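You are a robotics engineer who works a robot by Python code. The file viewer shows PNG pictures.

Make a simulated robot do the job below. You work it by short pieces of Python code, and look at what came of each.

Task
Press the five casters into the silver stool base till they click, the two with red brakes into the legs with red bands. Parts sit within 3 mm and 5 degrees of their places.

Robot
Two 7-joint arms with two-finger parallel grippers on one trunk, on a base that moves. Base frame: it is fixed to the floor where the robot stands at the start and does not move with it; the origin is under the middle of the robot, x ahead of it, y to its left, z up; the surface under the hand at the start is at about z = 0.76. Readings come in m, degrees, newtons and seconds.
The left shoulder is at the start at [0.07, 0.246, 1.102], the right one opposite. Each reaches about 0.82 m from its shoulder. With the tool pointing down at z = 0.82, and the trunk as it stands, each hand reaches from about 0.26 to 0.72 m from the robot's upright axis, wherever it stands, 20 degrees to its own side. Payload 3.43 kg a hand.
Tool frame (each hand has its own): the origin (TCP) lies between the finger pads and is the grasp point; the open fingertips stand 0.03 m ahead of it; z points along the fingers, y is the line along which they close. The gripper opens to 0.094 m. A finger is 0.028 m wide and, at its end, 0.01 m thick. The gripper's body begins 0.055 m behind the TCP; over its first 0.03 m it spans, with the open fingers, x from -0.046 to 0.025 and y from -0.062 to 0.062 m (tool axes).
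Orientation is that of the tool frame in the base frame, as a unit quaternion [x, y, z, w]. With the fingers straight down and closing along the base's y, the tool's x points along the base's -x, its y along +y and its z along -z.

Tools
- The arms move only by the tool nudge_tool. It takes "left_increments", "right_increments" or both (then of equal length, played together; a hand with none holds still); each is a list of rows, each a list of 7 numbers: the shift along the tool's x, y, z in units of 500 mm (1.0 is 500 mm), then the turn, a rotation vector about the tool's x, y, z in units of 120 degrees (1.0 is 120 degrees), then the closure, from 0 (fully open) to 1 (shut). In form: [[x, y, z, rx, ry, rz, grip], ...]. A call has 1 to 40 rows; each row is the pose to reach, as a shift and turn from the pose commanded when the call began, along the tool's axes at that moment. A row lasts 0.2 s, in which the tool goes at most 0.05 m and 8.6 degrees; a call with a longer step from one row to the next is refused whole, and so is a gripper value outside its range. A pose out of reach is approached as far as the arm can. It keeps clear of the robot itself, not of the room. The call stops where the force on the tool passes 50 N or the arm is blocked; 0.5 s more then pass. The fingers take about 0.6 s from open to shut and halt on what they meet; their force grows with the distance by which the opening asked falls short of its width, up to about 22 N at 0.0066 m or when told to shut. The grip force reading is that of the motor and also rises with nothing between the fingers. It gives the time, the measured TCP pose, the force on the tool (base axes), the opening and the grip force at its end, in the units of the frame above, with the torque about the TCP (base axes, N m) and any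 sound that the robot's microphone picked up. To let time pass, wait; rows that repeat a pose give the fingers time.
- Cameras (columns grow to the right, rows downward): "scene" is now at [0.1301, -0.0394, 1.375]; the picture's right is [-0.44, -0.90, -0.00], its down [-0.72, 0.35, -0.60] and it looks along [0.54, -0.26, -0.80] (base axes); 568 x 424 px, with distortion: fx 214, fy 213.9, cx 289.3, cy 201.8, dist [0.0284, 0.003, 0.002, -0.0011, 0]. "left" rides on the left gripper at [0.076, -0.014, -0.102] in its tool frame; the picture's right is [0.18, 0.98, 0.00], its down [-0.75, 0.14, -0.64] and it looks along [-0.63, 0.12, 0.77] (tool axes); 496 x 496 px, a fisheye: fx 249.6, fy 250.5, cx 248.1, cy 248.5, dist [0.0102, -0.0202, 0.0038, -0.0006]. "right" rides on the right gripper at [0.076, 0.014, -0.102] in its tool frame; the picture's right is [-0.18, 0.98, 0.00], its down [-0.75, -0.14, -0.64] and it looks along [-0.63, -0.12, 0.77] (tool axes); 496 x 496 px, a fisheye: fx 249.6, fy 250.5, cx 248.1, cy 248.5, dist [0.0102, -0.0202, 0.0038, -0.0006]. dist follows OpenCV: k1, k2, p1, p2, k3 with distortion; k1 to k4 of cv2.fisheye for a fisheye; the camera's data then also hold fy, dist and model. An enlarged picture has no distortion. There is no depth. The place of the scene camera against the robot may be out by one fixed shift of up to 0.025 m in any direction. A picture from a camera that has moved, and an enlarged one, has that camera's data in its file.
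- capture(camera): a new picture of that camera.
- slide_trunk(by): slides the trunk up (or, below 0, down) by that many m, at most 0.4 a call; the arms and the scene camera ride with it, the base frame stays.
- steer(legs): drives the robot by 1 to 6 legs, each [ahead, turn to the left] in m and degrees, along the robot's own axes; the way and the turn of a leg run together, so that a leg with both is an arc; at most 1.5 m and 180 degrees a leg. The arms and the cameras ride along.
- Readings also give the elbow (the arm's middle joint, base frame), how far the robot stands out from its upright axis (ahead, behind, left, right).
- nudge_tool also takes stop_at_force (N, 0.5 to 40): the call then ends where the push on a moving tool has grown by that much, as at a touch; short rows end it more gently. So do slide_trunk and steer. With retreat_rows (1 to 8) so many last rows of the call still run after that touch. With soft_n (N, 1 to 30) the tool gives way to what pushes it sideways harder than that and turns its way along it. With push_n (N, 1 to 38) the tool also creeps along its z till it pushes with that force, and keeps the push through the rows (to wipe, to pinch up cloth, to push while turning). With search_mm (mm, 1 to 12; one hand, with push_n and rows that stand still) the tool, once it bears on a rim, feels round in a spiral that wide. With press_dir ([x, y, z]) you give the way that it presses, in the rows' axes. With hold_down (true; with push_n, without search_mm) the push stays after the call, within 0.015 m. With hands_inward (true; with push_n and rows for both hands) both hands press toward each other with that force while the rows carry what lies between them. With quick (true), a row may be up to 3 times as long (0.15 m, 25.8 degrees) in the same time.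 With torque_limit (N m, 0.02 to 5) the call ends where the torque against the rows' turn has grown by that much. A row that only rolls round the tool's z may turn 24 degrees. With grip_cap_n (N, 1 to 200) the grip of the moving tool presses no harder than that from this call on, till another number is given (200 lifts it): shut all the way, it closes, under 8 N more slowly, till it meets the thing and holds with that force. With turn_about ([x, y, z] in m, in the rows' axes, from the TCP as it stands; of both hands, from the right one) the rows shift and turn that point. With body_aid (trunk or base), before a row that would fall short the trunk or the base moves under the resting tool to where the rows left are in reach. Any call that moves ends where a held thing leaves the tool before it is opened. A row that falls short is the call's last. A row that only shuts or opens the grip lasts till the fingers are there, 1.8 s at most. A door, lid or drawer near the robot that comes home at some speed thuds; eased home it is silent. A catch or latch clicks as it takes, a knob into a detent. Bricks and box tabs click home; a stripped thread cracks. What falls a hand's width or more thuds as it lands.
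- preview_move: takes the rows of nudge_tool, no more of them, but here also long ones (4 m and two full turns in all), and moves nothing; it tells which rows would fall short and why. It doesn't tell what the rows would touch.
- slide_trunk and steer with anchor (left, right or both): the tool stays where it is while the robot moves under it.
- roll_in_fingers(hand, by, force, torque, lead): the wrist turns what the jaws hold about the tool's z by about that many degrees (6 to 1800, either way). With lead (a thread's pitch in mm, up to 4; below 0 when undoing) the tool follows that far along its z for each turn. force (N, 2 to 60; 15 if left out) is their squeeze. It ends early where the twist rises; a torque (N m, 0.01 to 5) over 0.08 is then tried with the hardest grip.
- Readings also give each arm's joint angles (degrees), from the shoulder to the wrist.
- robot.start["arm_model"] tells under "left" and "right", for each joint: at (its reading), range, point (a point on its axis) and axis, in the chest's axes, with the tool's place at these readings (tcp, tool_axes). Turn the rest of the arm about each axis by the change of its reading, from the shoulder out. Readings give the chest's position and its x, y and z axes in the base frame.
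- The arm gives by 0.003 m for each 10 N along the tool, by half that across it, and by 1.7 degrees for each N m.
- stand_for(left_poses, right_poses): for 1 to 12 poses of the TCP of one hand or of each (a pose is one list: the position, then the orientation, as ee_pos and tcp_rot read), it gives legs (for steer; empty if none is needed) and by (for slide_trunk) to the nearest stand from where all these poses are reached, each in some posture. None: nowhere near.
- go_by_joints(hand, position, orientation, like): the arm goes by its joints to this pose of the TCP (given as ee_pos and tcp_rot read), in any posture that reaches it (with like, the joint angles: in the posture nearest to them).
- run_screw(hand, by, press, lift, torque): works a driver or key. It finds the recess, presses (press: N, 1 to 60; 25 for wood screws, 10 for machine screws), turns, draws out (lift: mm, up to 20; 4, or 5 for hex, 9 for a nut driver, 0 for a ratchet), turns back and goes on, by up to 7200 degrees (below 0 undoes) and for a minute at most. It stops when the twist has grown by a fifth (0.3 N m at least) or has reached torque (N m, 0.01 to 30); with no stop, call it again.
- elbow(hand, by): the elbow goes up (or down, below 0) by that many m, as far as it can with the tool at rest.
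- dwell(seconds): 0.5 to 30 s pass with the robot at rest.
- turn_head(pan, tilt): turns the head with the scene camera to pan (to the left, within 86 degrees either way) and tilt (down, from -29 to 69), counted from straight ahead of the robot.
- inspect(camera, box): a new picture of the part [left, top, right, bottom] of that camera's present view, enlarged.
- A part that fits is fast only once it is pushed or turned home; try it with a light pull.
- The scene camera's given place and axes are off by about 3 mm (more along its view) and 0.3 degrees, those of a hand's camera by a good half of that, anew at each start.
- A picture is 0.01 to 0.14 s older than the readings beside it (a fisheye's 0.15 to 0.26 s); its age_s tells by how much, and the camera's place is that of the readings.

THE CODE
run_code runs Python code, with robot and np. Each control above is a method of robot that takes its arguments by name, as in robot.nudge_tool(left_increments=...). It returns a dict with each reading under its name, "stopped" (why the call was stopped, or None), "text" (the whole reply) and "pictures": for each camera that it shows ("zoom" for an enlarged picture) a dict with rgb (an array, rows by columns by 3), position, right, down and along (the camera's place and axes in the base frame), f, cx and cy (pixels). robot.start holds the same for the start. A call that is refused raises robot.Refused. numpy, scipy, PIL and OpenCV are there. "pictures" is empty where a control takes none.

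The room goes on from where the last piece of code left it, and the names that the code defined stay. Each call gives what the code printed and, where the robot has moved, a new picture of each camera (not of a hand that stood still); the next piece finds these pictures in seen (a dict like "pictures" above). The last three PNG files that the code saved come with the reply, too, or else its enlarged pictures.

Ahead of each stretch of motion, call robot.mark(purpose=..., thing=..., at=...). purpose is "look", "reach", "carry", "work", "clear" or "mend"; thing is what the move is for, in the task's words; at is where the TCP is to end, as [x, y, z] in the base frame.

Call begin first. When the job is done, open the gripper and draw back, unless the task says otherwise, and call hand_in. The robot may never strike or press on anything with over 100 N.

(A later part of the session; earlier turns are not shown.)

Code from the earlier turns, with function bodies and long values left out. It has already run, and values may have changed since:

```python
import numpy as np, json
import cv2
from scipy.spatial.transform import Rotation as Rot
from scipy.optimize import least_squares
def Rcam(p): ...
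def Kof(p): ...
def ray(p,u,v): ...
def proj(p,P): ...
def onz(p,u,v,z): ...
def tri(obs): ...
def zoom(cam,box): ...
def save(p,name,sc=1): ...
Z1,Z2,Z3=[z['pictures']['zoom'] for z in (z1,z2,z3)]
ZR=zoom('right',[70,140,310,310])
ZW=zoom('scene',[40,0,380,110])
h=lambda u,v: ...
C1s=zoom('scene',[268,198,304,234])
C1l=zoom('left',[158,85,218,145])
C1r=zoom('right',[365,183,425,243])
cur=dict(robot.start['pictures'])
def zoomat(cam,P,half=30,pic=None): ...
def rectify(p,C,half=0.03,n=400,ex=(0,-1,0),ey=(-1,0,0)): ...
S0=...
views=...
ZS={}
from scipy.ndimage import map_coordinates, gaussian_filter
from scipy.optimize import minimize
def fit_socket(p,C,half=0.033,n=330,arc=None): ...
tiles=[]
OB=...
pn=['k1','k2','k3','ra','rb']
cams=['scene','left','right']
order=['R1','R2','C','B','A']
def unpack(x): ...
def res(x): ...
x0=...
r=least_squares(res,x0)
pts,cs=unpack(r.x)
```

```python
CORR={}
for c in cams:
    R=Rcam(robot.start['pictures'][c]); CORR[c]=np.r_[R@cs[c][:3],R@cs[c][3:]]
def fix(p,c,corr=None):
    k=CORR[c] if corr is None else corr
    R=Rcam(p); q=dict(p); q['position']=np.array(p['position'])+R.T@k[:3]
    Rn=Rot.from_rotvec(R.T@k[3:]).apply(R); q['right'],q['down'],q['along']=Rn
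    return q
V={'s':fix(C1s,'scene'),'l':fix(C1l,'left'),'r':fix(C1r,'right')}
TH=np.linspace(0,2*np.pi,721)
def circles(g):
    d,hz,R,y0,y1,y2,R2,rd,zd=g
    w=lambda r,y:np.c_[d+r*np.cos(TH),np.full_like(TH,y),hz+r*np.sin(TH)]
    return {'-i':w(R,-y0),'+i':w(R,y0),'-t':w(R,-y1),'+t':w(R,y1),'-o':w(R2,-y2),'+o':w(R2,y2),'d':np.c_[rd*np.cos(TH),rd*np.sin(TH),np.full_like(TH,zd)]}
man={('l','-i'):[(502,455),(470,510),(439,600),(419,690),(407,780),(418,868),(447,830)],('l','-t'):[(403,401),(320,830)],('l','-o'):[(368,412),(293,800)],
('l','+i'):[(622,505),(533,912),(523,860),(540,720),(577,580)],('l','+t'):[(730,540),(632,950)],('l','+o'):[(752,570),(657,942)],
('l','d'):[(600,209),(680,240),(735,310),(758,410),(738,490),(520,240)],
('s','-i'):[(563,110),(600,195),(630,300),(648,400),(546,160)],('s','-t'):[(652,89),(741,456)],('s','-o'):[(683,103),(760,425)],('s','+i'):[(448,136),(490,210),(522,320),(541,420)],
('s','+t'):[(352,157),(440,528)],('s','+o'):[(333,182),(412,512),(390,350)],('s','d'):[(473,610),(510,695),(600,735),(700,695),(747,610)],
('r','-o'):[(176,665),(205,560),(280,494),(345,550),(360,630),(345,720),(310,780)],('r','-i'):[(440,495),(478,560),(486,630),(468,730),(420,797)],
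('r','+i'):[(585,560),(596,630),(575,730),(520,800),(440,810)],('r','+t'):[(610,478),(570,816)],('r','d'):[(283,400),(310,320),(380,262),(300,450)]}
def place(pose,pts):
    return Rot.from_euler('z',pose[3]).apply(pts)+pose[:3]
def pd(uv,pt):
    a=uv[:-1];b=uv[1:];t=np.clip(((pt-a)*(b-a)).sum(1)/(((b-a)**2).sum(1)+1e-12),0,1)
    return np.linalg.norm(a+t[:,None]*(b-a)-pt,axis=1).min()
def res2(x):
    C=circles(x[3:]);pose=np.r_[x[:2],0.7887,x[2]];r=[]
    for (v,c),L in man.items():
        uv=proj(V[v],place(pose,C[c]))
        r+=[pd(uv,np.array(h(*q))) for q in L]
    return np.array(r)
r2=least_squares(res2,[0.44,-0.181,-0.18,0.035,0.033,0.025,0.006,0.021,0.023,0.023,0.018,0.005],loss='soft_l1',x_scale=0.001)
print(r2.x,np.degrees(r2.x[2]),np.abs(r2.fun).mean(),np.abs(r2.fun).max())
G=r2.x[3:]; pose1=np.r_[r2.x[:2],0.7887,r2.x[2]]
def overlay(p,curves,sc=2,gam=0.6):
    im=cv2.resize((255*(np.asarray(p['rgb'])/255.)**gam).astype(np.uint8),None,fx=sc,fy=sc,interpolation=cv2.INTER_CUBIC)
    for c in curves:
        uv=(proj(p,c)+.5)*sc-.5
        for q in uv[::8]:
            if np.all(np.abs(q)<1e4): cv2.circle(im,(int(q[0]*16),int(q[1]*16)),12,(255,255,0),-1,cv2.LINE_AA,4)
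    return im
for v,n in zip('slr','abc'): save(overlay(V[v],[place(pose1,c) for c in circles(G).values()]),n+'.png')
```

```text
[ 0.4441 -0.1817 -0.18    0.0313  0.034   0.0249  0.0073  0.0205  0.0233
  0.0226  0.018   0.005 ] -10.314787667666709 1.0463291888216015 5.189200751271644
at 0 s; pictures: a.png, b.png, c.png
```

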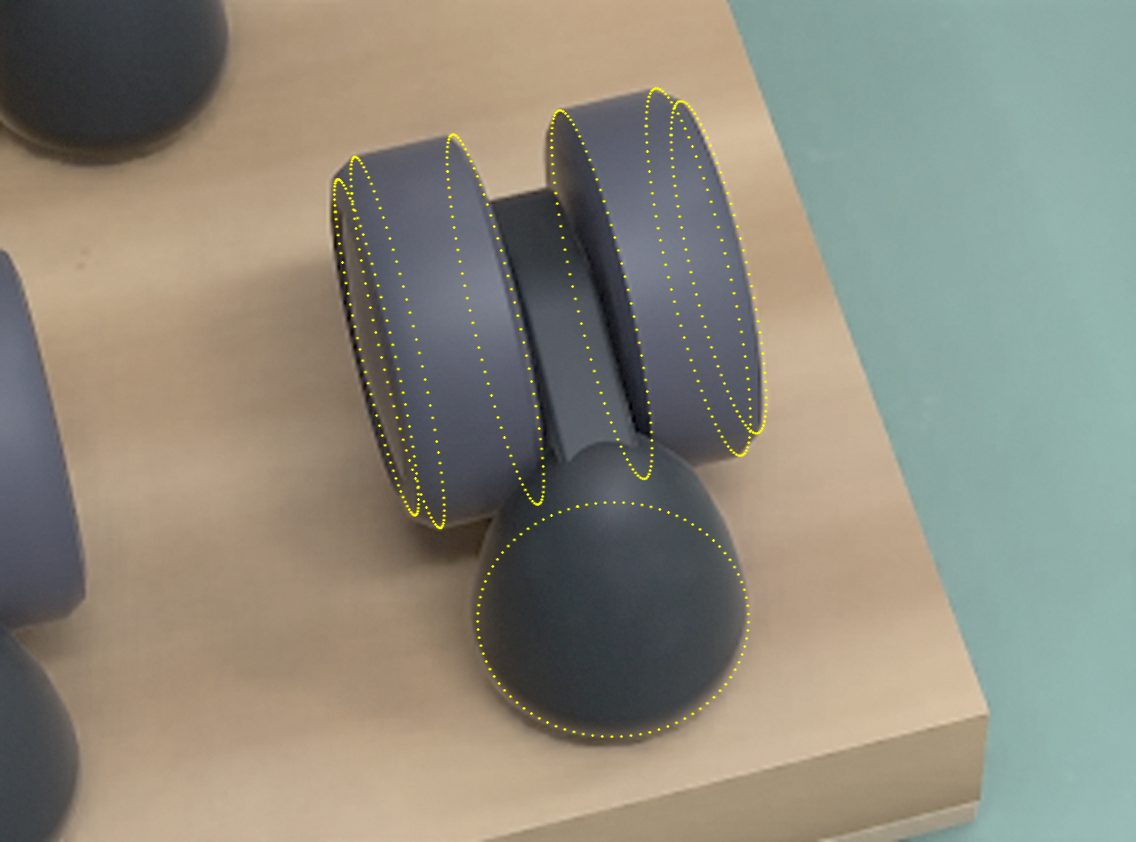

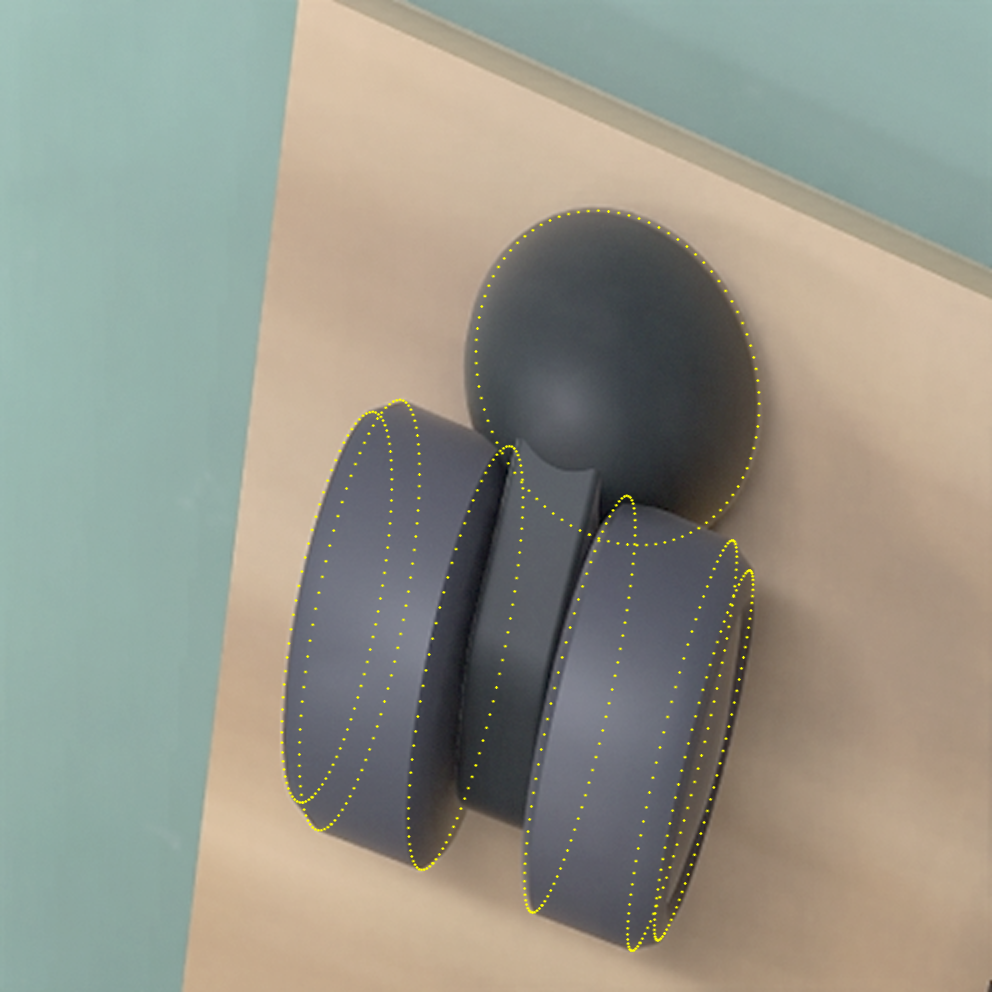

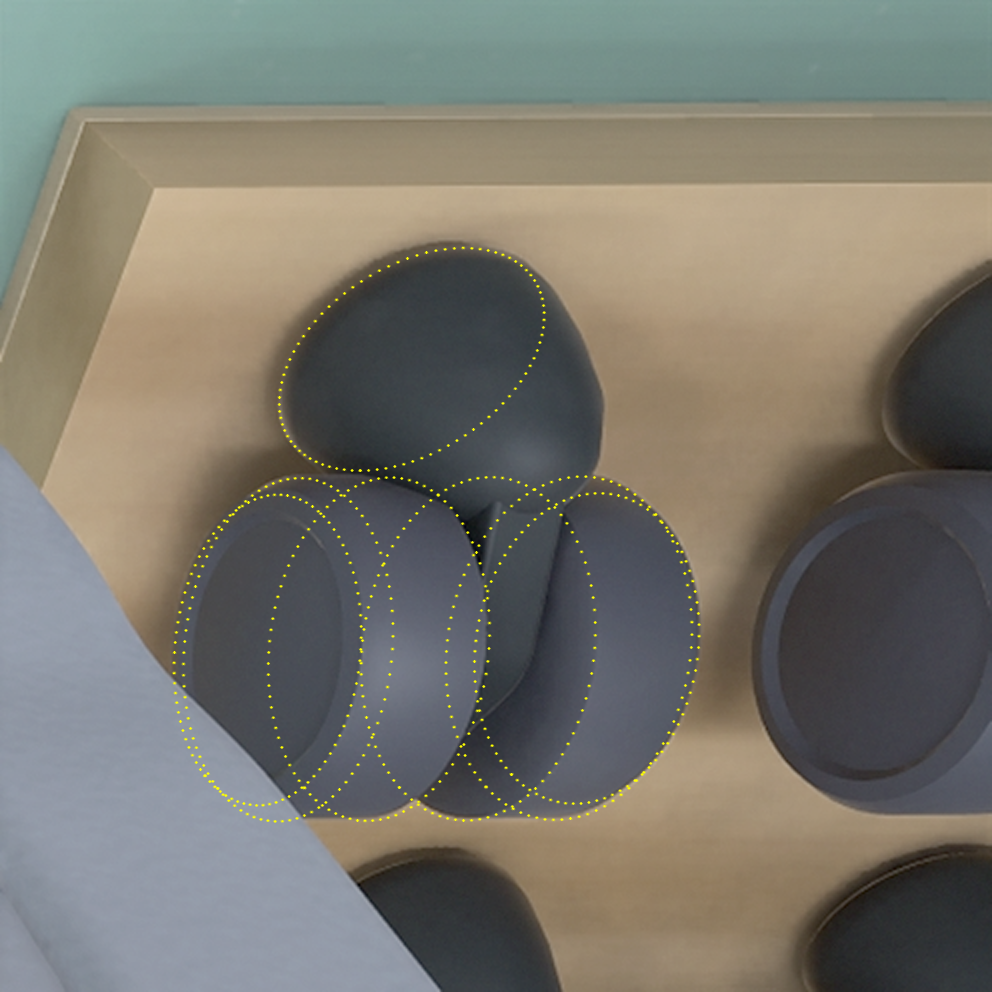

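```python
def Rdown(yaw): return Rot.from_euler('z',yaw,degrees=True)*Rot.from_quat([0,1,0,0])
sc0=fix(robot.start['pictures']['scene'],'scene'); l0=fix(robot.start['pictures']['left'],'left'); r0=fix(robot.start['pictures']['right'],'right')
print('table edge',onz(fix(ZR,'right'),*h(0,224),0.76),onz(fix(ZR,'right'),*h(992,218),0.76))
print('corners',tri([(sc0,208,277),(l0,346,110)]),tri([(sc0,474,206),(r0,51,162)]),onz(sc0,383,113,0.76))
print('poster ledge',tri([(sc0,375,65),(l0,0,318)]))
print('shelf corner',tri([(sc0,153,195),(l0,353,228)]), onz(sc0,153,195,0.76),onz(sc0,125,400,0.76))
Bs=zoom('scene',[200,250,440,424]);Br=zoom('right',[250,0,430,130]);Bl=zoom('left',[210,0,380,90])
save(Bs,'a.png');save(Br,'b.png');save(Bl,'c.png')
CP={'c1':[0.4441,-0.1817],'c2':[0.4595,-0.0955],'c3':[0.475,-0.009],'c4':[0.556,-0.157],'c5':[0.572,-0.071]}
poses=[]
for k,c in CP.items():
    poses.append([c[0]+0.022,c[1]-0.004,0.83,*Rdown(-10.3).as_quat()])
for k in order:
    poses.append([pts[k][0]+0.022,pts[k][1]-0.004,0.837,*Rdown(-10.3).as_quat()])
print(robot.stand_for(right_poses=[[float(a) for a in p] for p in poses])['text'])
print(robot.stand_for(left_poses=[[float(a) for a in p] for p in poses])['text'])
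```

```text
table edge [ 0.2576 -0.7521  0.76  ] [ 0.3353 -0.3223  0.76  ]
corners (array([0.405 , 0.0789, 0.7607]), [0.004855500390280763, 0.004855500390280594]) (array([ 0.2498, -0.7981,  0.7577]), [0.0006275541377999276, 0.0006275541377999417]) [ 0.839  -0.9076  0.76  ]
poster ledge (array([ 1.0103, -0.8721,  0.948 ]), [0.04626715671836168, 0.04626715671836184])
shelf corner (array([0.5593, 0.0969, 0.9447]), [0.027561332782316313, 0.0275613327823161]) [0.7874 0.1911 0.76  ] [0.2377 0.2876 0.76  ]
legs: [[0.0, -90.0], [0.375, 0.0], [0.0, 150.0]]
by: -0.3
legs: None
by: None
at 0 s; pictures: scene, a.png, b.png, c.png
```

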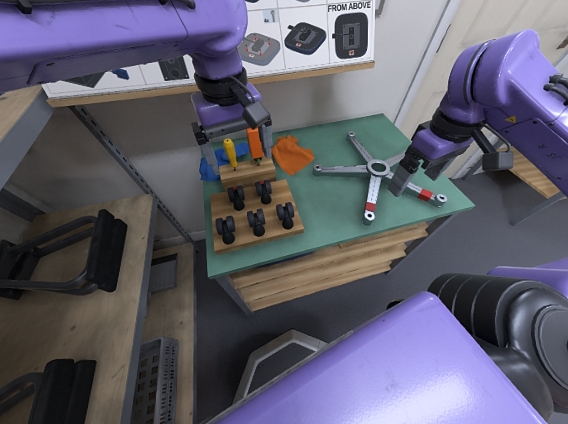

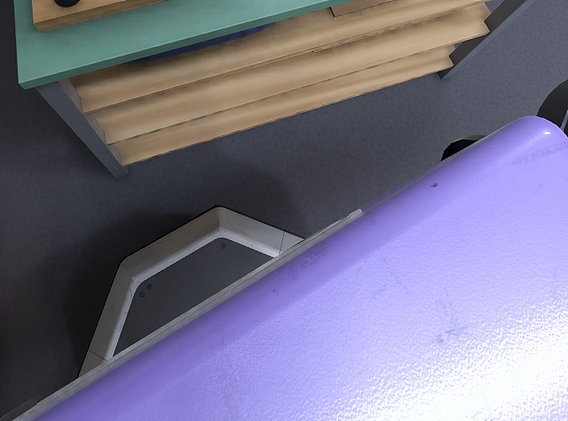

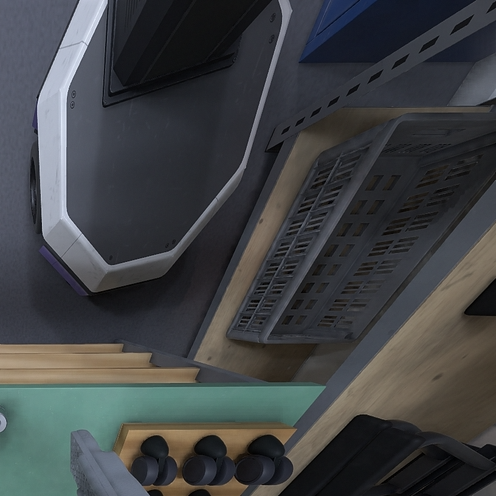

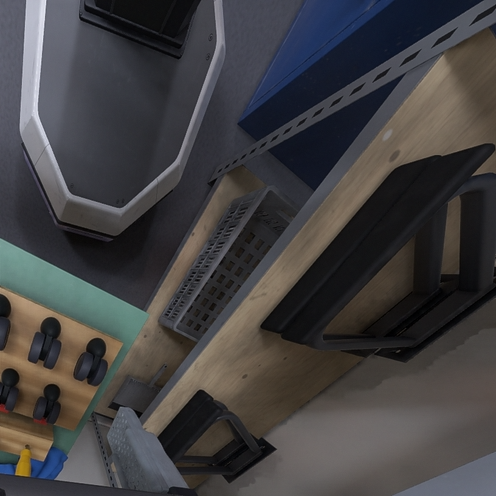

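```python
Bs_,Br_,Bl_=fix(Bs,'scene'),fix(Br,'right'),fix(Bl,'left')
print('base front corners',tri([(Bs_,218,208),(Br_,93,293),(Bl_,57,226)]),tri([(Bs_,122,260),(Br_,163,276),(Bl_,115,237)]))
print('shelf foot',tri([(Br_,266,150),(Bl_,208,183)]),onz(Br_,266,150,0),onz(Bl_,208,183,0))
print('blue',onz(Br_,300,62,0),onz(Bl_,238,122,0))
print('table leg',onz(Bs_,120,179,0),onz(Bs_,445,82,0))
print('wheel',onz(Br_,32,190,0.05))
AM=robot.start['arm_model']
def fk(hand,q):
    m=AM[hand];R=np.eye(3);t=np.zeros(3);P=[];A=[]
    for i in range(7):
        a=np.array(m['axis'][i]);a/=np.linalg.norm(a);p=np.array(m['point'][i])
        P.append(R@p+t);A.append(R@a)
        Ri=cv2.Rodrigues(a*np.radians(q[i]-m['at'][i]))[0]
        t=R@(p-Ri@p)+t;R=R@Ri
    return R@np.array(m['tcp'])+t,R@np.array(m['tool_axes']).T,np.array(P),np.array(A)
for e in (2,10,20,30,45,60,90,120,132,144):
    q=list(AM['right']['at']);q[3]=e;_,_,P,_=fk('right',q);print(e,np.linalg.norm(P[5]-P[1]))
state=robot.start
def cur_pose(hand,st=None):
    st=st or state
    return np.array(st[hand+'_ee_pos'],float),Rot.from_quat(st[hand+'_tcp_rot'])
def row(p0,R0,p,R,g):
    return [float(a) for a in np.r_[R0.inv().apply(np.array(p)-p0)/0.5,(R0.inv()*R).as_rotvec(degrees=True)/120,g]]
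p0,R0=cur_pose('right')
for nm,P in (('c4',[0.578,-0.16,0.83]),('c5',[0.594,-0.075,0.83]),('c3',[0.497,-0.013,0.83]),('A',[0.643,-0.396,0.837]),('R2',[0.333,-0.693,0.837]),('R1',[0.38,-0.432,0.837])):
    print(nm,robot.preview_move(right_increments=[row(p0,R0,np.array(P)+[0,0,0.08],Rdown(-10.3),0),row(p0,R0,P,Rdown(-10.3),0)])['text'])
```

```text
base front corners (array([ 0.2534, -0.102 ,  0.1651]), [0.005468525178588135, 0.00566572891237629, 0.009248495983440713]) (array([0.2502, 0.1002, 0.1836]), [0.0011539292092141238, 0.0016957727071040588, 0.0028115359586079252])
shelf foot (array([ 0.0306,  0.4183, -0.0009]), [0.0005519726444669266, 0.000551972644466883]) [0.0303 0.4181 0.    ] [0.0314 0.4176 0.    ]
blue [-0.0969  0.432   0.    ] [-0.1004  0.43    0.    ]
table leg [0.4196 0.0723 0.    ] [ 0.2585 -0.779   0.    ]
wheel [-0.0101 -0.2531  0.05  ]
2 0.6250112291586831
10 0.6268768304676142
20 0.6249362152842728
30 0.6182639579657633
45 0.5995065170706975
60 0.5705539916455565
90 0.4842588615249469
120 0.36546520576635066
132 0.3107242968580987
144 0.2528759802942184
c4 every row is in reach
c5 right hand would fall short: row 1, 2 (row 1: the arm would meet the other arm; short by 0.167 m and 4.0 degrees; the last pose is in reach with the trunk moved by 0.05 m; with body_aid the robot looks for a place from which the rows are in reach)
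c3 right hand would fall short: row 1, 2 (row 1: the arm would meet the other arm; short by 0.207 m and 4.0 degrees; the last pose is in reach with the trunk moved by 0.1 m; with body_aid the robot looks for a place from which the rows are in reach)
A every row is in reach
R2 every row is in reach
R1 every row is in reach
at 0 s; pictures: scene
```

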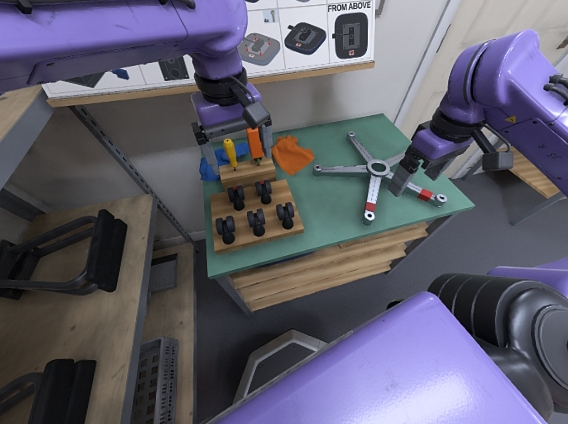

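```python
def plane(p,a,b):
    o,d1=ray(p,*a);_,d2=ray(p,*b);n=np.cross(d1,d2);n/=np.linalg.norm(n);return n,n@o
def hit(p,uv,pl):
    o,d=ray(p,*uv);return o+d*(pl[1]-pl[0]@o)/(pl[0]@d)
pl=plane(Bl_,(141,417),(428,45))
print('mid shelf edge',hit(sc0,(153,195),pl),hit(sc0,(124,400),pl))
face=(np.array([0.178,0.984,0]),0.415)
for uv in ((153,195),(124,400),(54,107),(0,180),(192,243),(75,107)): print(uv,hit(sc0,uv,face))
ZW_=fix(ZW,'scene')
print('tools',tri([(ZW_,*h(636,634)),(fix(Z3,'left'),213,494)]),tri([(ZW_,*h(717,617)),(fix(Z3,'left'),122,470)]))
def model_pts(g,n=180):
    C=circles(g);return {k:v[:-1:720//n] for k,v in C.items()}
def sil_mask(p,M,ss=2):
    H,W=p['rgb'].shape[:2];m=np.zeros((H*ss,W*ss),np.uint8)
    for grp in M:
        uv=(proj(p,grp)+.5)*ss-.5
        hull=cv2.convexHull((np.clip(uv,-5000,5000)*16).astype(np.int32));cv2.fillConvexPoly(m,hull,255,cv2.LINE_8,4)
    return cv2.resize(m,(W,H),interpolation=cv2.INTER_AREA)/255.
MC=model_pts(G,72); t72=np.linspace(0,2*np.pi,72,endpoint=False)
ring=lambda r,z:np.c_[r*np.cos(t72),r*np.sin(t72),np.full(72,z)]
dome=np.vstack([ring(r,z) for r,z in ((0.018,0.005),(0.0178,0.009),(0.0168,0.015),(0.015,0.021),(0.0125,0.027),(0.0095,0.0335),(0.005,0.040))])
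GR=[np.vstack([MC['-i'],MC['-t'],MC['-o']]),np.vstack([MC['+i'],MC['+t'],MC['+o']]),dome]
def darkmask(p):
    a=np.asarray(p['rgb'],float); w=(a[...,0]-a[...,2])/(a[...,0]+a[...,2]+10)
    return np.clip((0.14-w)/0.14,0,1)*(a.mean(2)<115)
def fit_caster(ps,pose0,free=(0,1,3)):
    from scipy.ndimage import binary_dilation
    D=[gaussian_filter(darkmask(p),1.0) for p in ps]; pose=np.array(pose0,float)
    for sg in (5,1.5):
        Ds=[gaussian_filter(d,sg) for d in D]
        Wm=[cv2.dilate((sil_mask(p,[place(pose,g) for g in GR])>0).astype(np.uint8),np.ones((int(6*sg),)*2))>0 for p in ps]
        gap=np.array([[x,y,z] for x in (0,0.05) for y in (-.006,.006) for z in (0.02,0.05)])
        Wm=[w&(sil_mask(p,[place(pose,gap)])==0) for w,p in zip(Wm,ps)]
        scl=np.array([1e-3,1e-3,1e-3,0.02])[list(free)]
        def f(x):
            q=pose.copy();q[list(free)]+=(x-10)*scl
            return np.concatenate([(cv2.GaussianBlur(sil_mask(p,[place(q,g) for g in GR]),(0,0),np.hypot(sg,1))-d)[w] for p,d,w in zip(ps,Ds,Wm)])
        r=least_squares(f,np.full(len(free),10.),diff_step=0.015,max_nfev=15); pose[list(free)]+=(r.x-10)*scl
    return pose
CPOSE={};tiles=[]
for k,c in CP.items():
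    P=[c[0]+0.02,c[1]-0.004,0.815]
    a=fix(zoomat('scene',P,20),'scene');b=fix(zoomat('left',P,34),'left')
    CPOSE[k]=fit_caster([a,b],[*c,0.7887,-0.18]);print(k,CPOSE[k],np.degrees(CPOSE[k][3]))
    tiles.append(np.vstack([cv2.resize(overlay(p,[place(CPOSE[k],c) for c in circles(G).values()],1),(330,330 if p is b else 245),interpolation=cv2.INTER_AREA) for p in (a,b)]))
save(np.hstack(tiles),'a.png')
```

```text
mid shelf edge [1.1646 0.3235 0.4083] [0.301  0.4858 0.395 ]
(153, 195) [0.9532 0.2493 0.6054]
(124, 400) [0.2654 0.3737 0.6033]
(54, 107) [0.8718 0.264  1.0628]
(0, 180) [0.6132 0.3108 1.0668]
(192, 243) [0.9468 0.2505 0.1289]
(75, 107) [0.9414 0.2515 1.0249]
tools (array([ 0.7074, -0.1026,  0.8304]), [0.001041113795662713, 0.0010411137956627084]) (array([ 0.6907, -0.1849,  0.8343]), [0.0010054714991115426, 0.0010054714991115674])
c1 [ 0.4446 -0.1823  0.7887 -0.1947] -11.153957669243571
c2 [ 0.4609 -0.093   0.7887 -0.1788] -10.24387303935616
c3 [ 0.4769 -0.0034  0.7887 -0.1939] -11.107117101022459
c4 [ 0.5626 -0.1575  0.7887 -0.1827] -10.469299023617184
c5 [ 0.579  -0.0683  0.7887 -0.1838] -10.528952768875019
at 0 s; pictures: a.png
```

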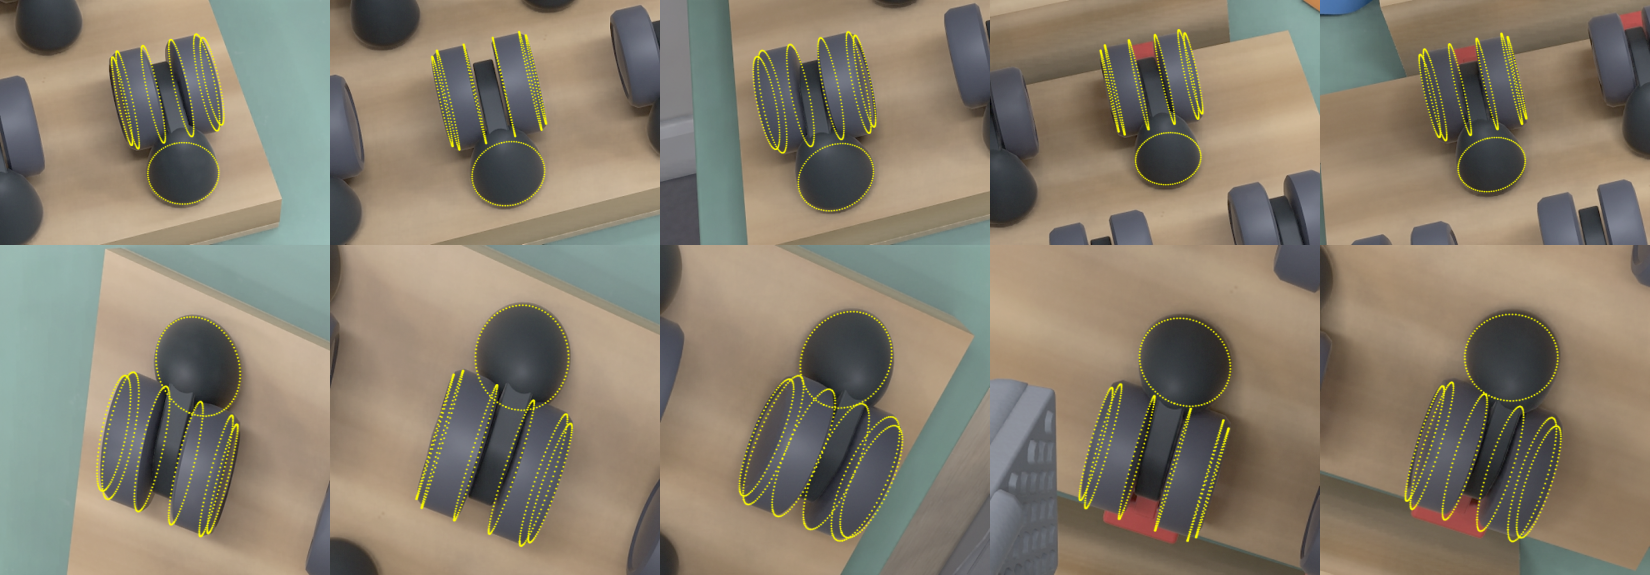

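```python
def ik(hand,p,R,q0,chest=(0,0,1.1033),head=0,ey=None,w=0.002):
    Rc=Rot.from_euler('z',head,degrees=True);pc=Rc.inv().apply(np.array(p)-chest);Rm=(Rc.inv()*R).as_matrix()
    rg=np.array(AM[hand]['range'])
    def f(q):
        t,M,P,_=fk(hand,q)
        r=np.r_[(t-pc)*100,cv2.Rodrigues(M@Rm.T)[0].ravel()*20,(q-q0)*w]
        if ey is not None: r=np.r_[r,(P[3][1]-ey)*10]
        return r
    r=least_squares(f,np.clip(q0,rg[:,0]+2.1,rg[:,1]-2.1),bounds=(rg[:,0]+2,rg[:,1]-2))
    t,M,P,_=fk(hand,r.x);return r.x,np.linalg.norm(r.fun[:6])/100,Rc.apply(P[3])+chest
qL=np.array(AM['left']['at'])
for p in ([0.42,0.17,1.10],[0.42,0.17,1.05],[0.38,0.18,1.05],[0.36,0.19,1.0],[0.45,0.18,1.10]):
    for ey in (None,0.27):
        q,e,el=ik('left',p,Rdown(0),qL,ey=ey);print(p,ey,q.round(0),round(e,4),el)
qR=np.array(AM['right']['at'])
for nm,P in (('c4',[0.585,-0.16,0.90]),('R1',[0.38,-0.432,0.90]),('c5',[0.60,-0.072,0.90]),('R2',[0.333,-0.693,0.837]),('c3',[0.50,-0.007,0.90]),('A',[0.643,-0.396,0.837])):
    qR,e,el=ik('right',P,Rdown(-10.3),qR);print(nm,qR.round(0),round(e,4),el)
ch=np.array([0.033,-0.209,1.1033])
for nm,P in (('c2',[0.483,-0.097,0.90]),('C',[0.567,-0.818,0.837]),('c1',[0.467,-0.186,0.83]),('B',[0.758,-0.635,0.837])):
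    qR,e,el=ik('right',P,Rdown(-10.3),qR,ch,30);print(nm,qR.round(0),round(e,4),el)
```

```text
[0.42, 0.17, 1.1] None [166.  29.  34. 111.  -6. -90.  67.] 0.0 [0.1581 0.3711 1.3511]
[0.42, 0.17, 1.1] 0.27 [168.  24.  30. 110.  -3. -87.  62.] 0.002 [0.151  0.3528 1.3618]
[0.42, 0.17, 1.05] None [163.  28.  31. 116. -13. -80.  65.] 0.0 [0.1717 0.3694 1.3467]
[0.42, 0.17, 1.05] 0.27 [168.  18.  23. 115.  -3. -74.  53.] 0.0017 [0.1545 0.3238 1.3708]
[0.38, 0.18, 1.05] None [168.  35.  31. 124. -16. -82.  70.] 0.0 [0.1458 0.3994 1.339 ]
[0.38, 0.18, 1.05] 0.27 [168.  33.  31. 124. -14. -81.  69.] 0.0029 [0.1468 0.3925 1.3431]
[0.36, 0.19, 1.0] None [168.  36.  26. 133. -24. -71.  69.] 0.0 [0.1464 0.4045 1.3355]
[0.36, 0.19, 1.0] 0.27 [168.  33.  26. 132. -22. -70.  67.] 0.0037 [0.1479 0.3937 1.342 ]
[0.45, 0.18, 1.1] None [162.  28.  33. 105.  -7. -91.  64.] 0.0 [0.1768 0.3673 1.3456]
[0.45, 0.18, 1.1] 0.27 [168.  15.  22. 105.   5. -84.  50.] 0.0014 [0.1554 0.3131 1.3734]
c4 [  87.   33.   92.   78.  -57. -109.   91.] 0.0 [ 0.3293 -0.3776  1.0924]
R1 [  88.   98.   90.  121.  -57. -106.   67.] 0.0 [ 0.0614 -0.537   1.1038]
c5 [  90.   17.   87.   65.  -55. -106.   92.] 0.0 [ 0.3556 -0.3018  1.1041]
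R2 [ 90. 101.  78.  78. -59. -93.  15.] 0.0 [ 0.0446 -0.536   1.0974]
c3 [104.  16.  71.  88. -48. -90. 105.] 0.0 [ 0.3497 -0.2977  1.165 ]
A [ 90.  39.  73.  46. -51. -93.  44.] 0.0 [ 0.3139 -0.4044  1.0933]
c2 [116.  39.  60. 113. -52. -84. 131.] 0.0 [ 0.4914 -0.4159  1.1948]
C [168.  63. -71.  64.  11. -62. -21.] 0.0001 [ 0.3792 -0.6054  1.2066]
c1 [147. -15.   4. 127.  36. -24.  30.] 0.0 [ 0.33   -0.2331  1.3229]
B [116.  50. -24.  44.  23. -73.   5.] 0.0 [ 0.4785 -0.5021  1.1574]
at 0 s; pictures: none, as the robot has not moved
```

```python
from scipy.spatial.transform import Slerp
def show(st,hand='right'):
    print({k:v for k,v in st.items() if k.startswith(hand) or k in('stopped','time_s','chest position') or k not in robot.start})
def smooth_path(wps,rad=0.04):
    wps=[np.array(w,float) for w in wps];out=[wps[0]]
    for a,b,c in zip(wps,wps[1:],wps[2:]):
        r1=min(rad,0.5*np.linalg.norm(b-a));r2=min(rad*1.5,0.5*np.linalg.norm(c-b))
        s=b+(a-b)/np.linalg.norm(a-b)*r1;e=b+(c-b)/np.linalg.norm(c-b)*r2
        out+=[(1-t)**2*s+2*t*(1-t)*b+t*t*e for t in np.linspace(0,1,15)]
    out.append(wps[-1]);return np.array(out)
def rows_for(hand,wps,R1,g,v=0.044,nmin=3,rad=0.04,rspan=(0,1)):
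    p0,R0=cur_pose(hand);P=smooth_path([p0]+list(wps),rad)
    s=np.r_[0,np.cumsum(np.linalg.norm(np.diff(P,axis=0),axis=1))];ang=np.degrees((R0.inv()*R1).magnitude())
    n=max(nmin,int(np.ceil(max(s[-1]/v,ang/(rspan[1]-rspan[0])/7.5)*1.5)))
    t=np.arange(1,n+1)/n;f=3*t**2-2*t**3;sl=Slerp([0,1],Rot.concatenate([R0,R1]))
    return [row(p0,R0,[np.interp(a*s[-1],s,P[:,i]) for i in range(3)],sl(np.clip((a-rspan[0])/(rspan[1]-rspan[0]),0,1)),g) for a in f]
def run(rows,hand='right',**kw):
    global state
    state=robot.nudge_tool(**{hand+'_increments':rows},**kw);show(state,hand);return state
park=[0.43,0.16,1.0]
q,e,el=ik('left',park,Rdown(0),qL,ey=0.28);print(q,e,el)
print(np.array([fk('left',qL+(q-qL)*t)[2][3] for t in np.linspace(0,1,6)]), np.array([fk('left',qL+(q-qL)*t)[0] for t in np.linspace(0,1,6)]))
assert e<0.002 and el[1]<0.30
robot.mark(purpose='clear',thing='casters (left hand out of the way)',at=park)
state=robot.go_by_joints(hand='left',position=park,orientation=[0,1,0,0],like=[float(a) for a in q]);show(state,'left')
OFF=0.023;GH=0.040;YAW=-10.4;GOPEN=0.29
def grasp_of(pose): return place(pose,np.array([OFF,0,GH]))
g4=grasp_of(CPOSE['c4']);hov=g4+[0,0,0.075]
rows=rows_for('right',[hov+[-0.02,-0.02,0.03],hov],Rdown(YAW),GOPEN)
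t=robot.preview_move(right_increments=rows)['text'];print(t)
if t.startswith('every row') and state['stopped'] is None:
    robot.mark(purpose='reach',thing='first caster with red brake',at=[float(a) for a in g4])
    run(rows)
```

```text
[164.1972   8.6219  19.2454 116.5818  -0.2035 -61.0746  43.4448] 2.012517519102783e-05 [0.1751 0.2804 1.3725]
[[0.2429 0.1647 0.2193]
 [0.2331 0.187  0.2335]
 [0.2211 0.2099 0.246 ]
 [0.2073 0.2332 0.2562]
 [0.1918 0.2568 0.2641]
 [0.1751 0.2804 0.2692]] [[ 0.459  -0.0911  0.0019]
 [ 0.4707 -0.0408 -0.0174]
 [ 0.4751  0.0129 -0.037 ]
 [ 0.4703  0.0668 -0.0575]
 [ 0.4552  0.1171 -0.0796]
 [ 0.43    0.16   -0.1033]]
{'stopped': None, 'time_s': 1.8, 'left_ee_pos': [0.4296, 0.159, 0.9997], 'left_tcp_rot': [0.001, 1.0, 0.0, 0.002], 'left_force': [-0.7, 1.4, 0.3], 'left_torque': [-0.01, -0.02, 0.0], 'left_width': 0.094, 'left_grip_force': 0.1, 'left_joint angles': [164.3, 9.0, 19.5, 116.8, -0.8, -60.9, 43.7], 'left_elbow': [0.1759, 0.2812, 1.3738], 'chest position': [-0.0004, -0.0015, 1.1034]}
every row is in reach
{'stopped': None, 'time_s': 5.1, 'right_ee_pos': [0.585, -0.1617, 0.9038], 'right_tcp_rot': [0.091, 0.996, -0.001, 0.001], 'right_force': [0.2, 0.4, -0.5], 'right_torque': [-0.04, -0.04, 0.02], 'right_width': 0.067, 'right_grip_force': 0.0, 'right_joint angles': [95.4, 32.5, 80.3, 78.5, -52.7, -101.6, 87.2], 'right_elbow': [0.3263, -0.3756, 1.1183], "right joints allow a turn about the tool's z of": [140.0, -280.0], 'chest position': [0.0007, 0.0007, 1.1036]}
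at 5 s; pictures: scene, right, left
```

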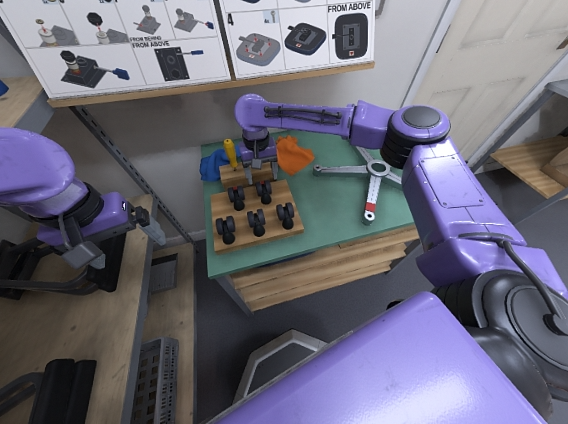

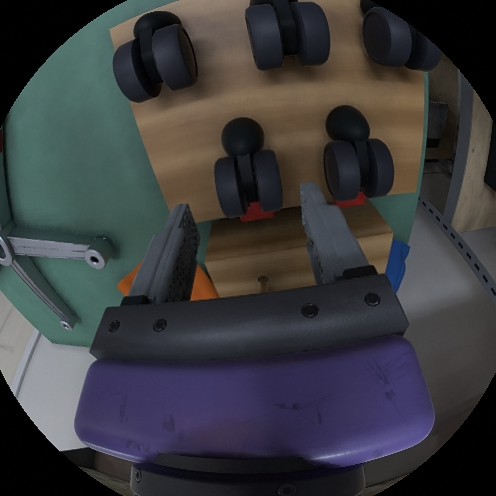

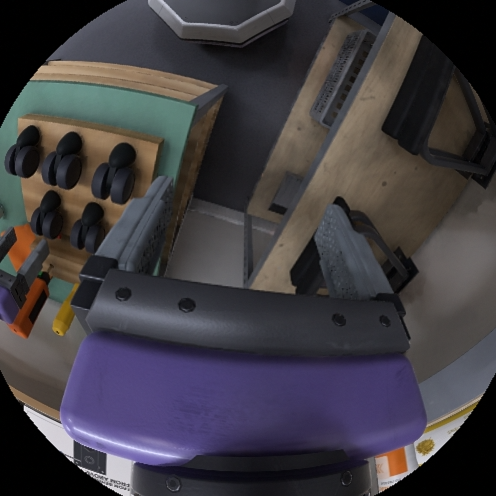

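```python
cur.update(seen)
# more socket views from the right camera, for the calibration
tiles=[]
for k in ('A','B'):
    z=zoomat('right',pts[k],24);W,sc,im=fit_socket(fix(z,'right'),pts[k]);tiles.append(im);print(k,W,W-pts[k],sc)
    OB.append((k,'right',z,*proj(fix(z,'right'),W)[0]))
KZ={}
for k,c in (('k1','right'),('k3','right'),('k1','left'),('k2','left'),('k2','scene'),('k3','scene')):
    KZ[k,c]=zoomat(c,pts[k],18);im,_=rectify(fix(KZ[k,c],c),pts[k],0.0165,330);im=im.copy();cv2.drawMarker(im,(165,165),(255,255,0),0,8);tiles.append(im)
save(np.vstack([np.hstack(tiles[:4]),np.hstack(tiles[4:])]),'a.png')
H4=zoomat('right',place(CPOSE['c4'],np.array([0.02,0,0.025])),65);a=fix(H4,'right')
for fr in ((0,1,3),(0,1,2,3)):
    q=fit_caster([a],CPOSE['c4'],fr);print(q,np.degrees(q[3]))
save(overlay(a,[place(q,c) for c in circles(G).values()]),'b.png')
L4=zoom('left',[0,180,90,300]);save(overlay(fix(L4,'left'),[place(q,c) for c in circles(G).values()]),'c.png')
```

```text
A [ 0.6219 -0.3908  0.7958] [0.0008 0.0016 0.    ] 0.9992948270853907
B [ 0.7362 -0.6285  0.7958] [-0.0001  0.0025  0.    ] 0.9983028380806005
[ 0.5631 -0.157   0.7887 -0.1544] -8.845941000460805
[ 0.5644 -0.1576  0.784  -0.1595] -9.141227041314217
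at 5 s; pictures: a.png, b.png, c.png
```

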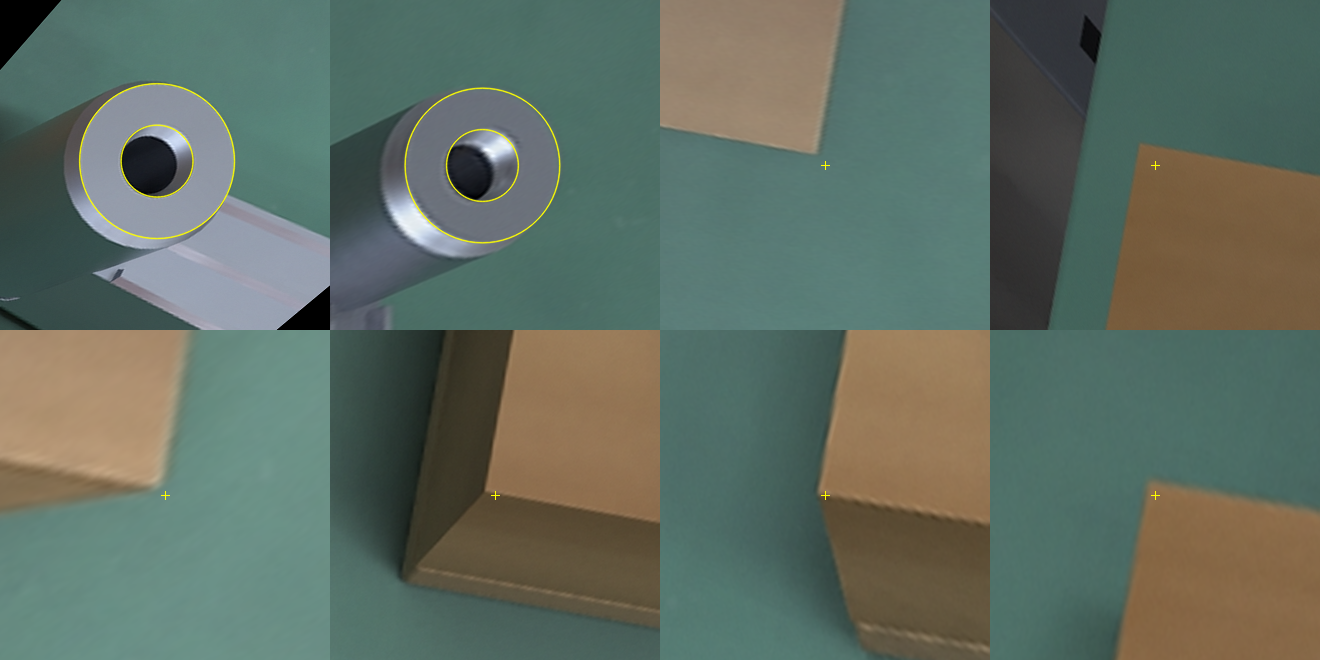

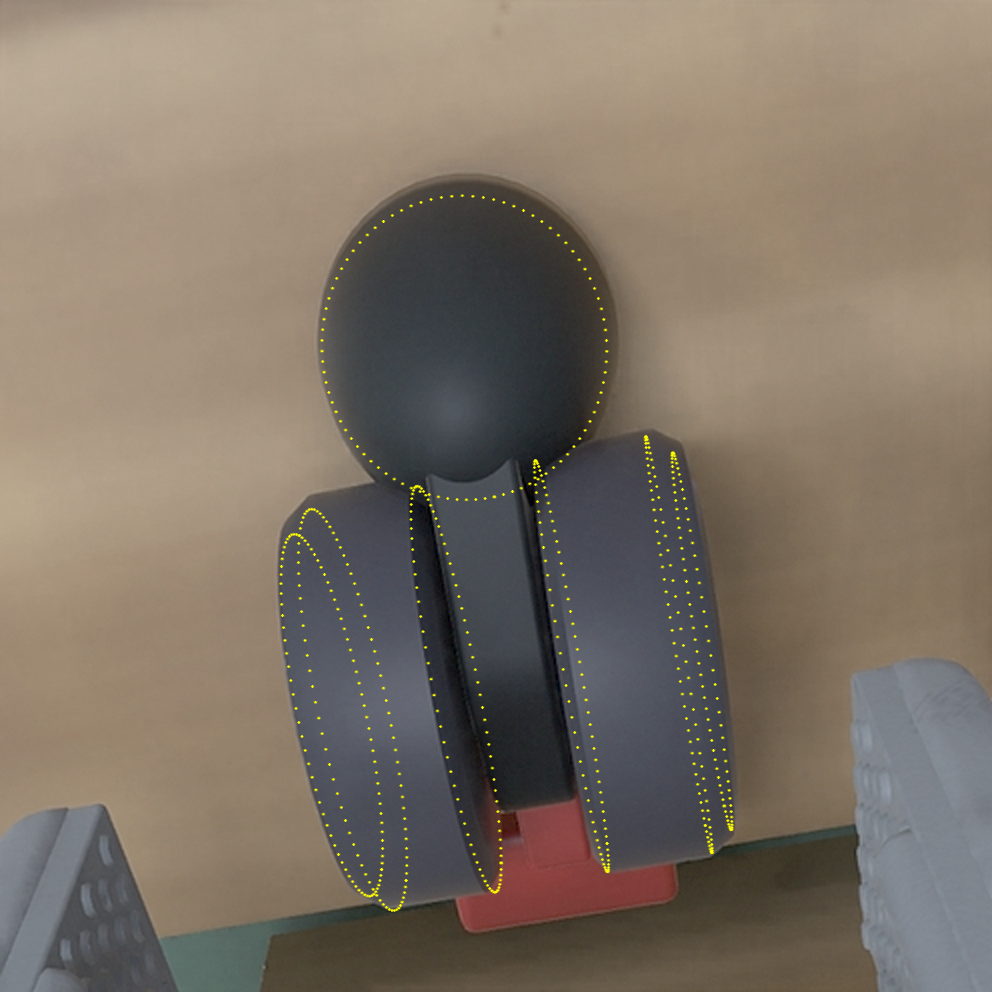

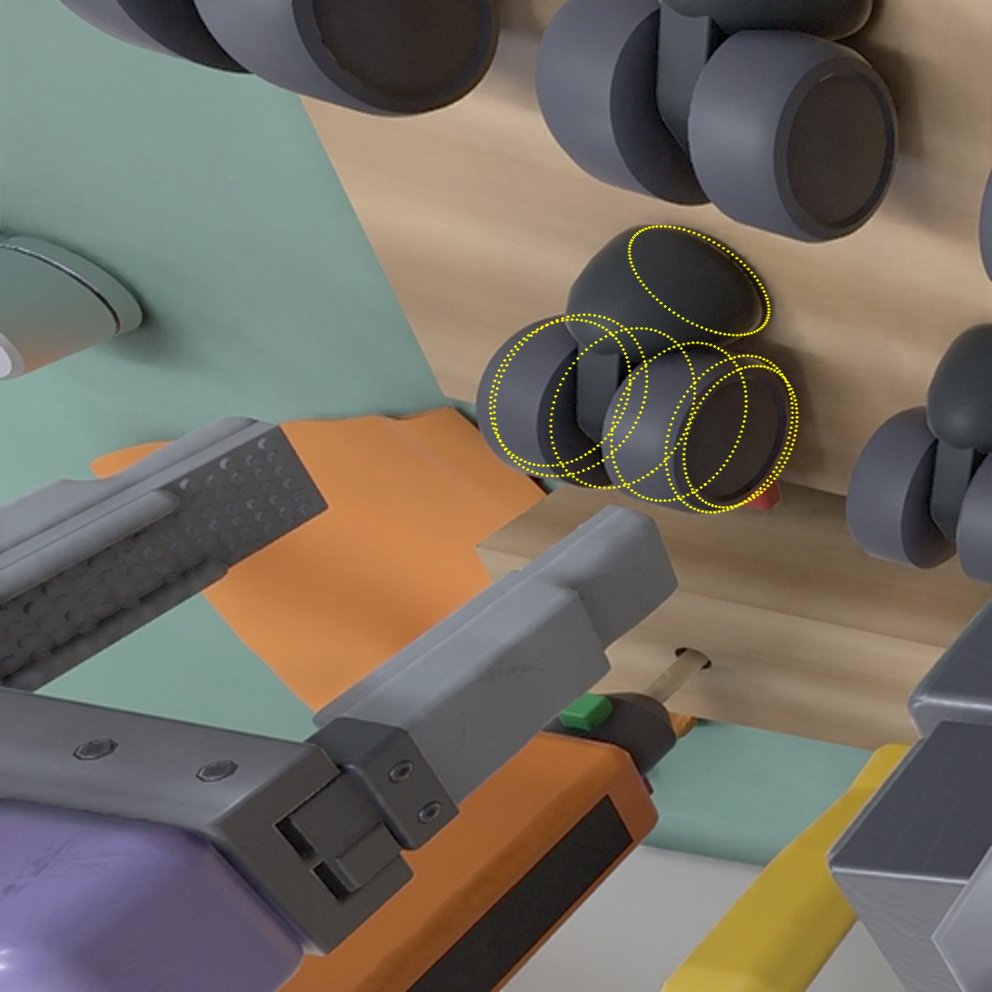

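```python
for (k,c),(u,v) in {('k1','right'):(818-660,153),('k3','right'):(1140-990,144),('k1','left'):(161,488-330),('k2','left'):(486-330,491-330),('k2','scene'):(818-660,492-330),('k3','scene'):(1148-990,482-330)}.items():
    W=pts[k]+np.array([-(v-164.5),-(u-164.5),0])*1e-4
    if c=='scene': OB[:]=[o for o in OB if not(o[0]==k and o[1]==c)]
    OB.append((k,c,KZ[k,c],*proj(fix(KZ[k,c],c),W)[0]))
def res(x):
    P,cs=unpack(x);r=[]
    for k,c,p,u,v in OB:
        o,d=ray(fix(p,c,cs[c]),u,v)
        r+=list(np.cross(P[k]-o,d)/(0.0005 if p is Z3 else 0.00025))
    for c in cams:
        r+=list(cs[c][:3]/(0.015 if c=='scene' else 0.0015))+list(cs[c][3:]/np.radians(0.3 if c=='scene' else 0.17))
    return np.array(r)
xb=np.r_[r.x[:20],np.concatenate([CORR[c] for c in cams])]
rb=least_squares(res,xb);xb=rb.x;pts,cs2=unpack(xb);CORR=dict(cs2)
sd=np.sqrt(np.diag(np.linalg.inv(rb.jac.T@rb.jac)))
print(xb[:5],rb.cost,sd[:5],sd[-6:])
for k,v in pts.items(): print(k,v)
for c in cams: print(c,CORR[c][:3],np.degrees(CORR[c][3:]))
ZB=np.mean([pts[k][2] for k in('k1','k2','k3')])
def T_of(pose): return (np.array(pose[:3],float),Rot.from_euler('z',pose[3]))
def outline(p,T):
    Ws=[T[1].apply(g)+T[0] for g in GR];UV=[proj(p,w) for w in Ws]
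    H=[cv2.convexHull(u.astype(np.float32),returnPoints=False).ravel() for u in UV]
    gap=proj(p,T[1].apply(np.array([[x,y,z] for x in (0.0,0.062) for y in (-.008,.008) for z in (0.015,0.045)]))+T[0])
    polys=[UV[i][H[i]].astype(np.float32) for i in range(3)]+[cv2.convexHull(gap.astype(np.float32))]
    out=[]
    for i in range(3):
        c=UV[i].mean(0)
        for a,b in zip(H[i],np.roll(H[i],-1)):
            e=UV[i][b]-UV[i][a];L=np.linalg.norm(e)
            if L<0.3: continue
            n=np.array([e[1],-e[0]])/L
            if n@(UV[i][a]-c)<0:n=-n
            m=max(1,int(L/5))
            for t in (np.arange(m)+.5)/m:
                u=UV[i][a]+e*t
                if any(cv2.pointPolygonTest(polys[j],(float(u[0]),float(u[1])),True)>-4 for j in range(4) if j!=i): continue
                if not(8<u[0]<p['rgb'].shape[1]-8 and 8<u[1]<p['rgb'].shape[0]-8): continue
                out.append((GR[i][a]*(1-t)+GR[i][b]*t,u,n))
    return [np.array(a) for a in zip(*out)]
def edge_fit(ps,T,free=(0,1,2,5),rngs=(14,8,5,4),prior=None):
    ims=[gaussian_filter(np.log(np.asarray(p['rgb'],float)+15),(0.8,0.8,0)) for p in ps];T0=T;x=np.zeros(len(free))
    def mk(x):
        d=np.zeros(6);d[list(free)]=x;R=T0[1]*Rot.from_rotvec(d[3:]*0.02);piv=np.array([0.023,0,0.034])
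        return (T0[0]+T0[1].apply(d[:3]*1e-3+piv)-R.apply(piv),R)
    for rg in rngs:
        data=[]
        for p,im in zip(ps,ims):
            M,U,N=outline(p,T);s=np.arange(-rg,rg+.01,0.25);Q=U[:,None]+s[None,:,None]*N[:,None]
            pr=np.stack([map_coordinates(im[...,c],[Q[...,1],Q[...,0]],order=1,mode='nearest') for c in range(3)],-1)
            gm=np.linalg.norm(pr[:,8:]-pr[:,:-8],axis=-1);j=gm.argmax(1);ok=gm.max(1)>0.08
            data.append((p,M[ok],(U+s[j+4][:,None]*N)[ok],N[ok]))
        def f(x):
            t=mk(x);return np.concatenate([((proj(p,t[1].apply(M)+t[0])-E)*N).sum(1) for p,M,E,N in data]+[x*0.05])
        r=least_squares(f,x,loss='cauchy',f_scale=max(1,rg/4));x=r.x;T=mk(x)
    return T,np.median(np.abs(r.fun))
def pT(T): return f"{T[0]} rpy {T[1].as_euler('xyz',degrees=True).round(2)}"
def ovl(p,T,sc=2): return overlay(p,[T[1].apply(c)+T[0] for c in circles(G).values()],sc)
a=fix(H4,'right');b=fix(L4,'left')
T0=T_of([0.5631,-0.157,ZB,-0.18])
for ps in ([a],[a,b]):
    T4,e=edge_fit(ps,T0);print(pT(T4),e)
Tf,e=edge_fit([a,b],T0,range(6));print(pT(Tf),e)
save(ovl(a,T4),'a.png');save(ovl(b,T4),'b.png')
```

```text
[ 0.5157 -0.5918  0.7943  0.2261  2.3337] 11.67602285626518 [0.001  0.0009 0.0012 0.0002 0.0008] [0.001  0.0011 0.0011 0.0011 0.0008 0.0007]
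R1 [ 0.3595 -0.4284  0.7943]
R2 [ 0.312  -0.6899  0.7943]
C [ 0.5461 -0.8158  0.7943]
B [ 0.7382 -0.6322  0.7943]
A [ 0.6229 -0.3927  0.7943]
k1 [ 0.4127 -0.2209  0.7879]
k2 [0.4613 0.0458 0.7881]
k3 [0.6738 0.0073 0.788 ]
ra [ 0.4496 -0.1774  0.8278]
rb [ 0.4478 -0.1862  0.8279]
scene [-0.0044  0.001   0.0075] [-0.1336 -0.1312  0.163 ]
left [-0.0011  0.0011  0.0008] [-0.1751  0.1629  0.0705]
right [ 0.0008 -0.0009 -0.0007] [0.1103 0.168  0.1761]
[ 0.5626 -0.1562  0.7881] rpy [  0.     0.   -10.32] 0.4794872889095633
[ 0.5628 -0.1562  0.7877] rpy [  0.     0.   -10.46] 0.6132213309208252
[ 0.5627 -0.1565  0.7877] rpy [ -0.67   0.08 -10.66] 0.5464522745298848
at 5 s; pictures: a.png, b.png
```

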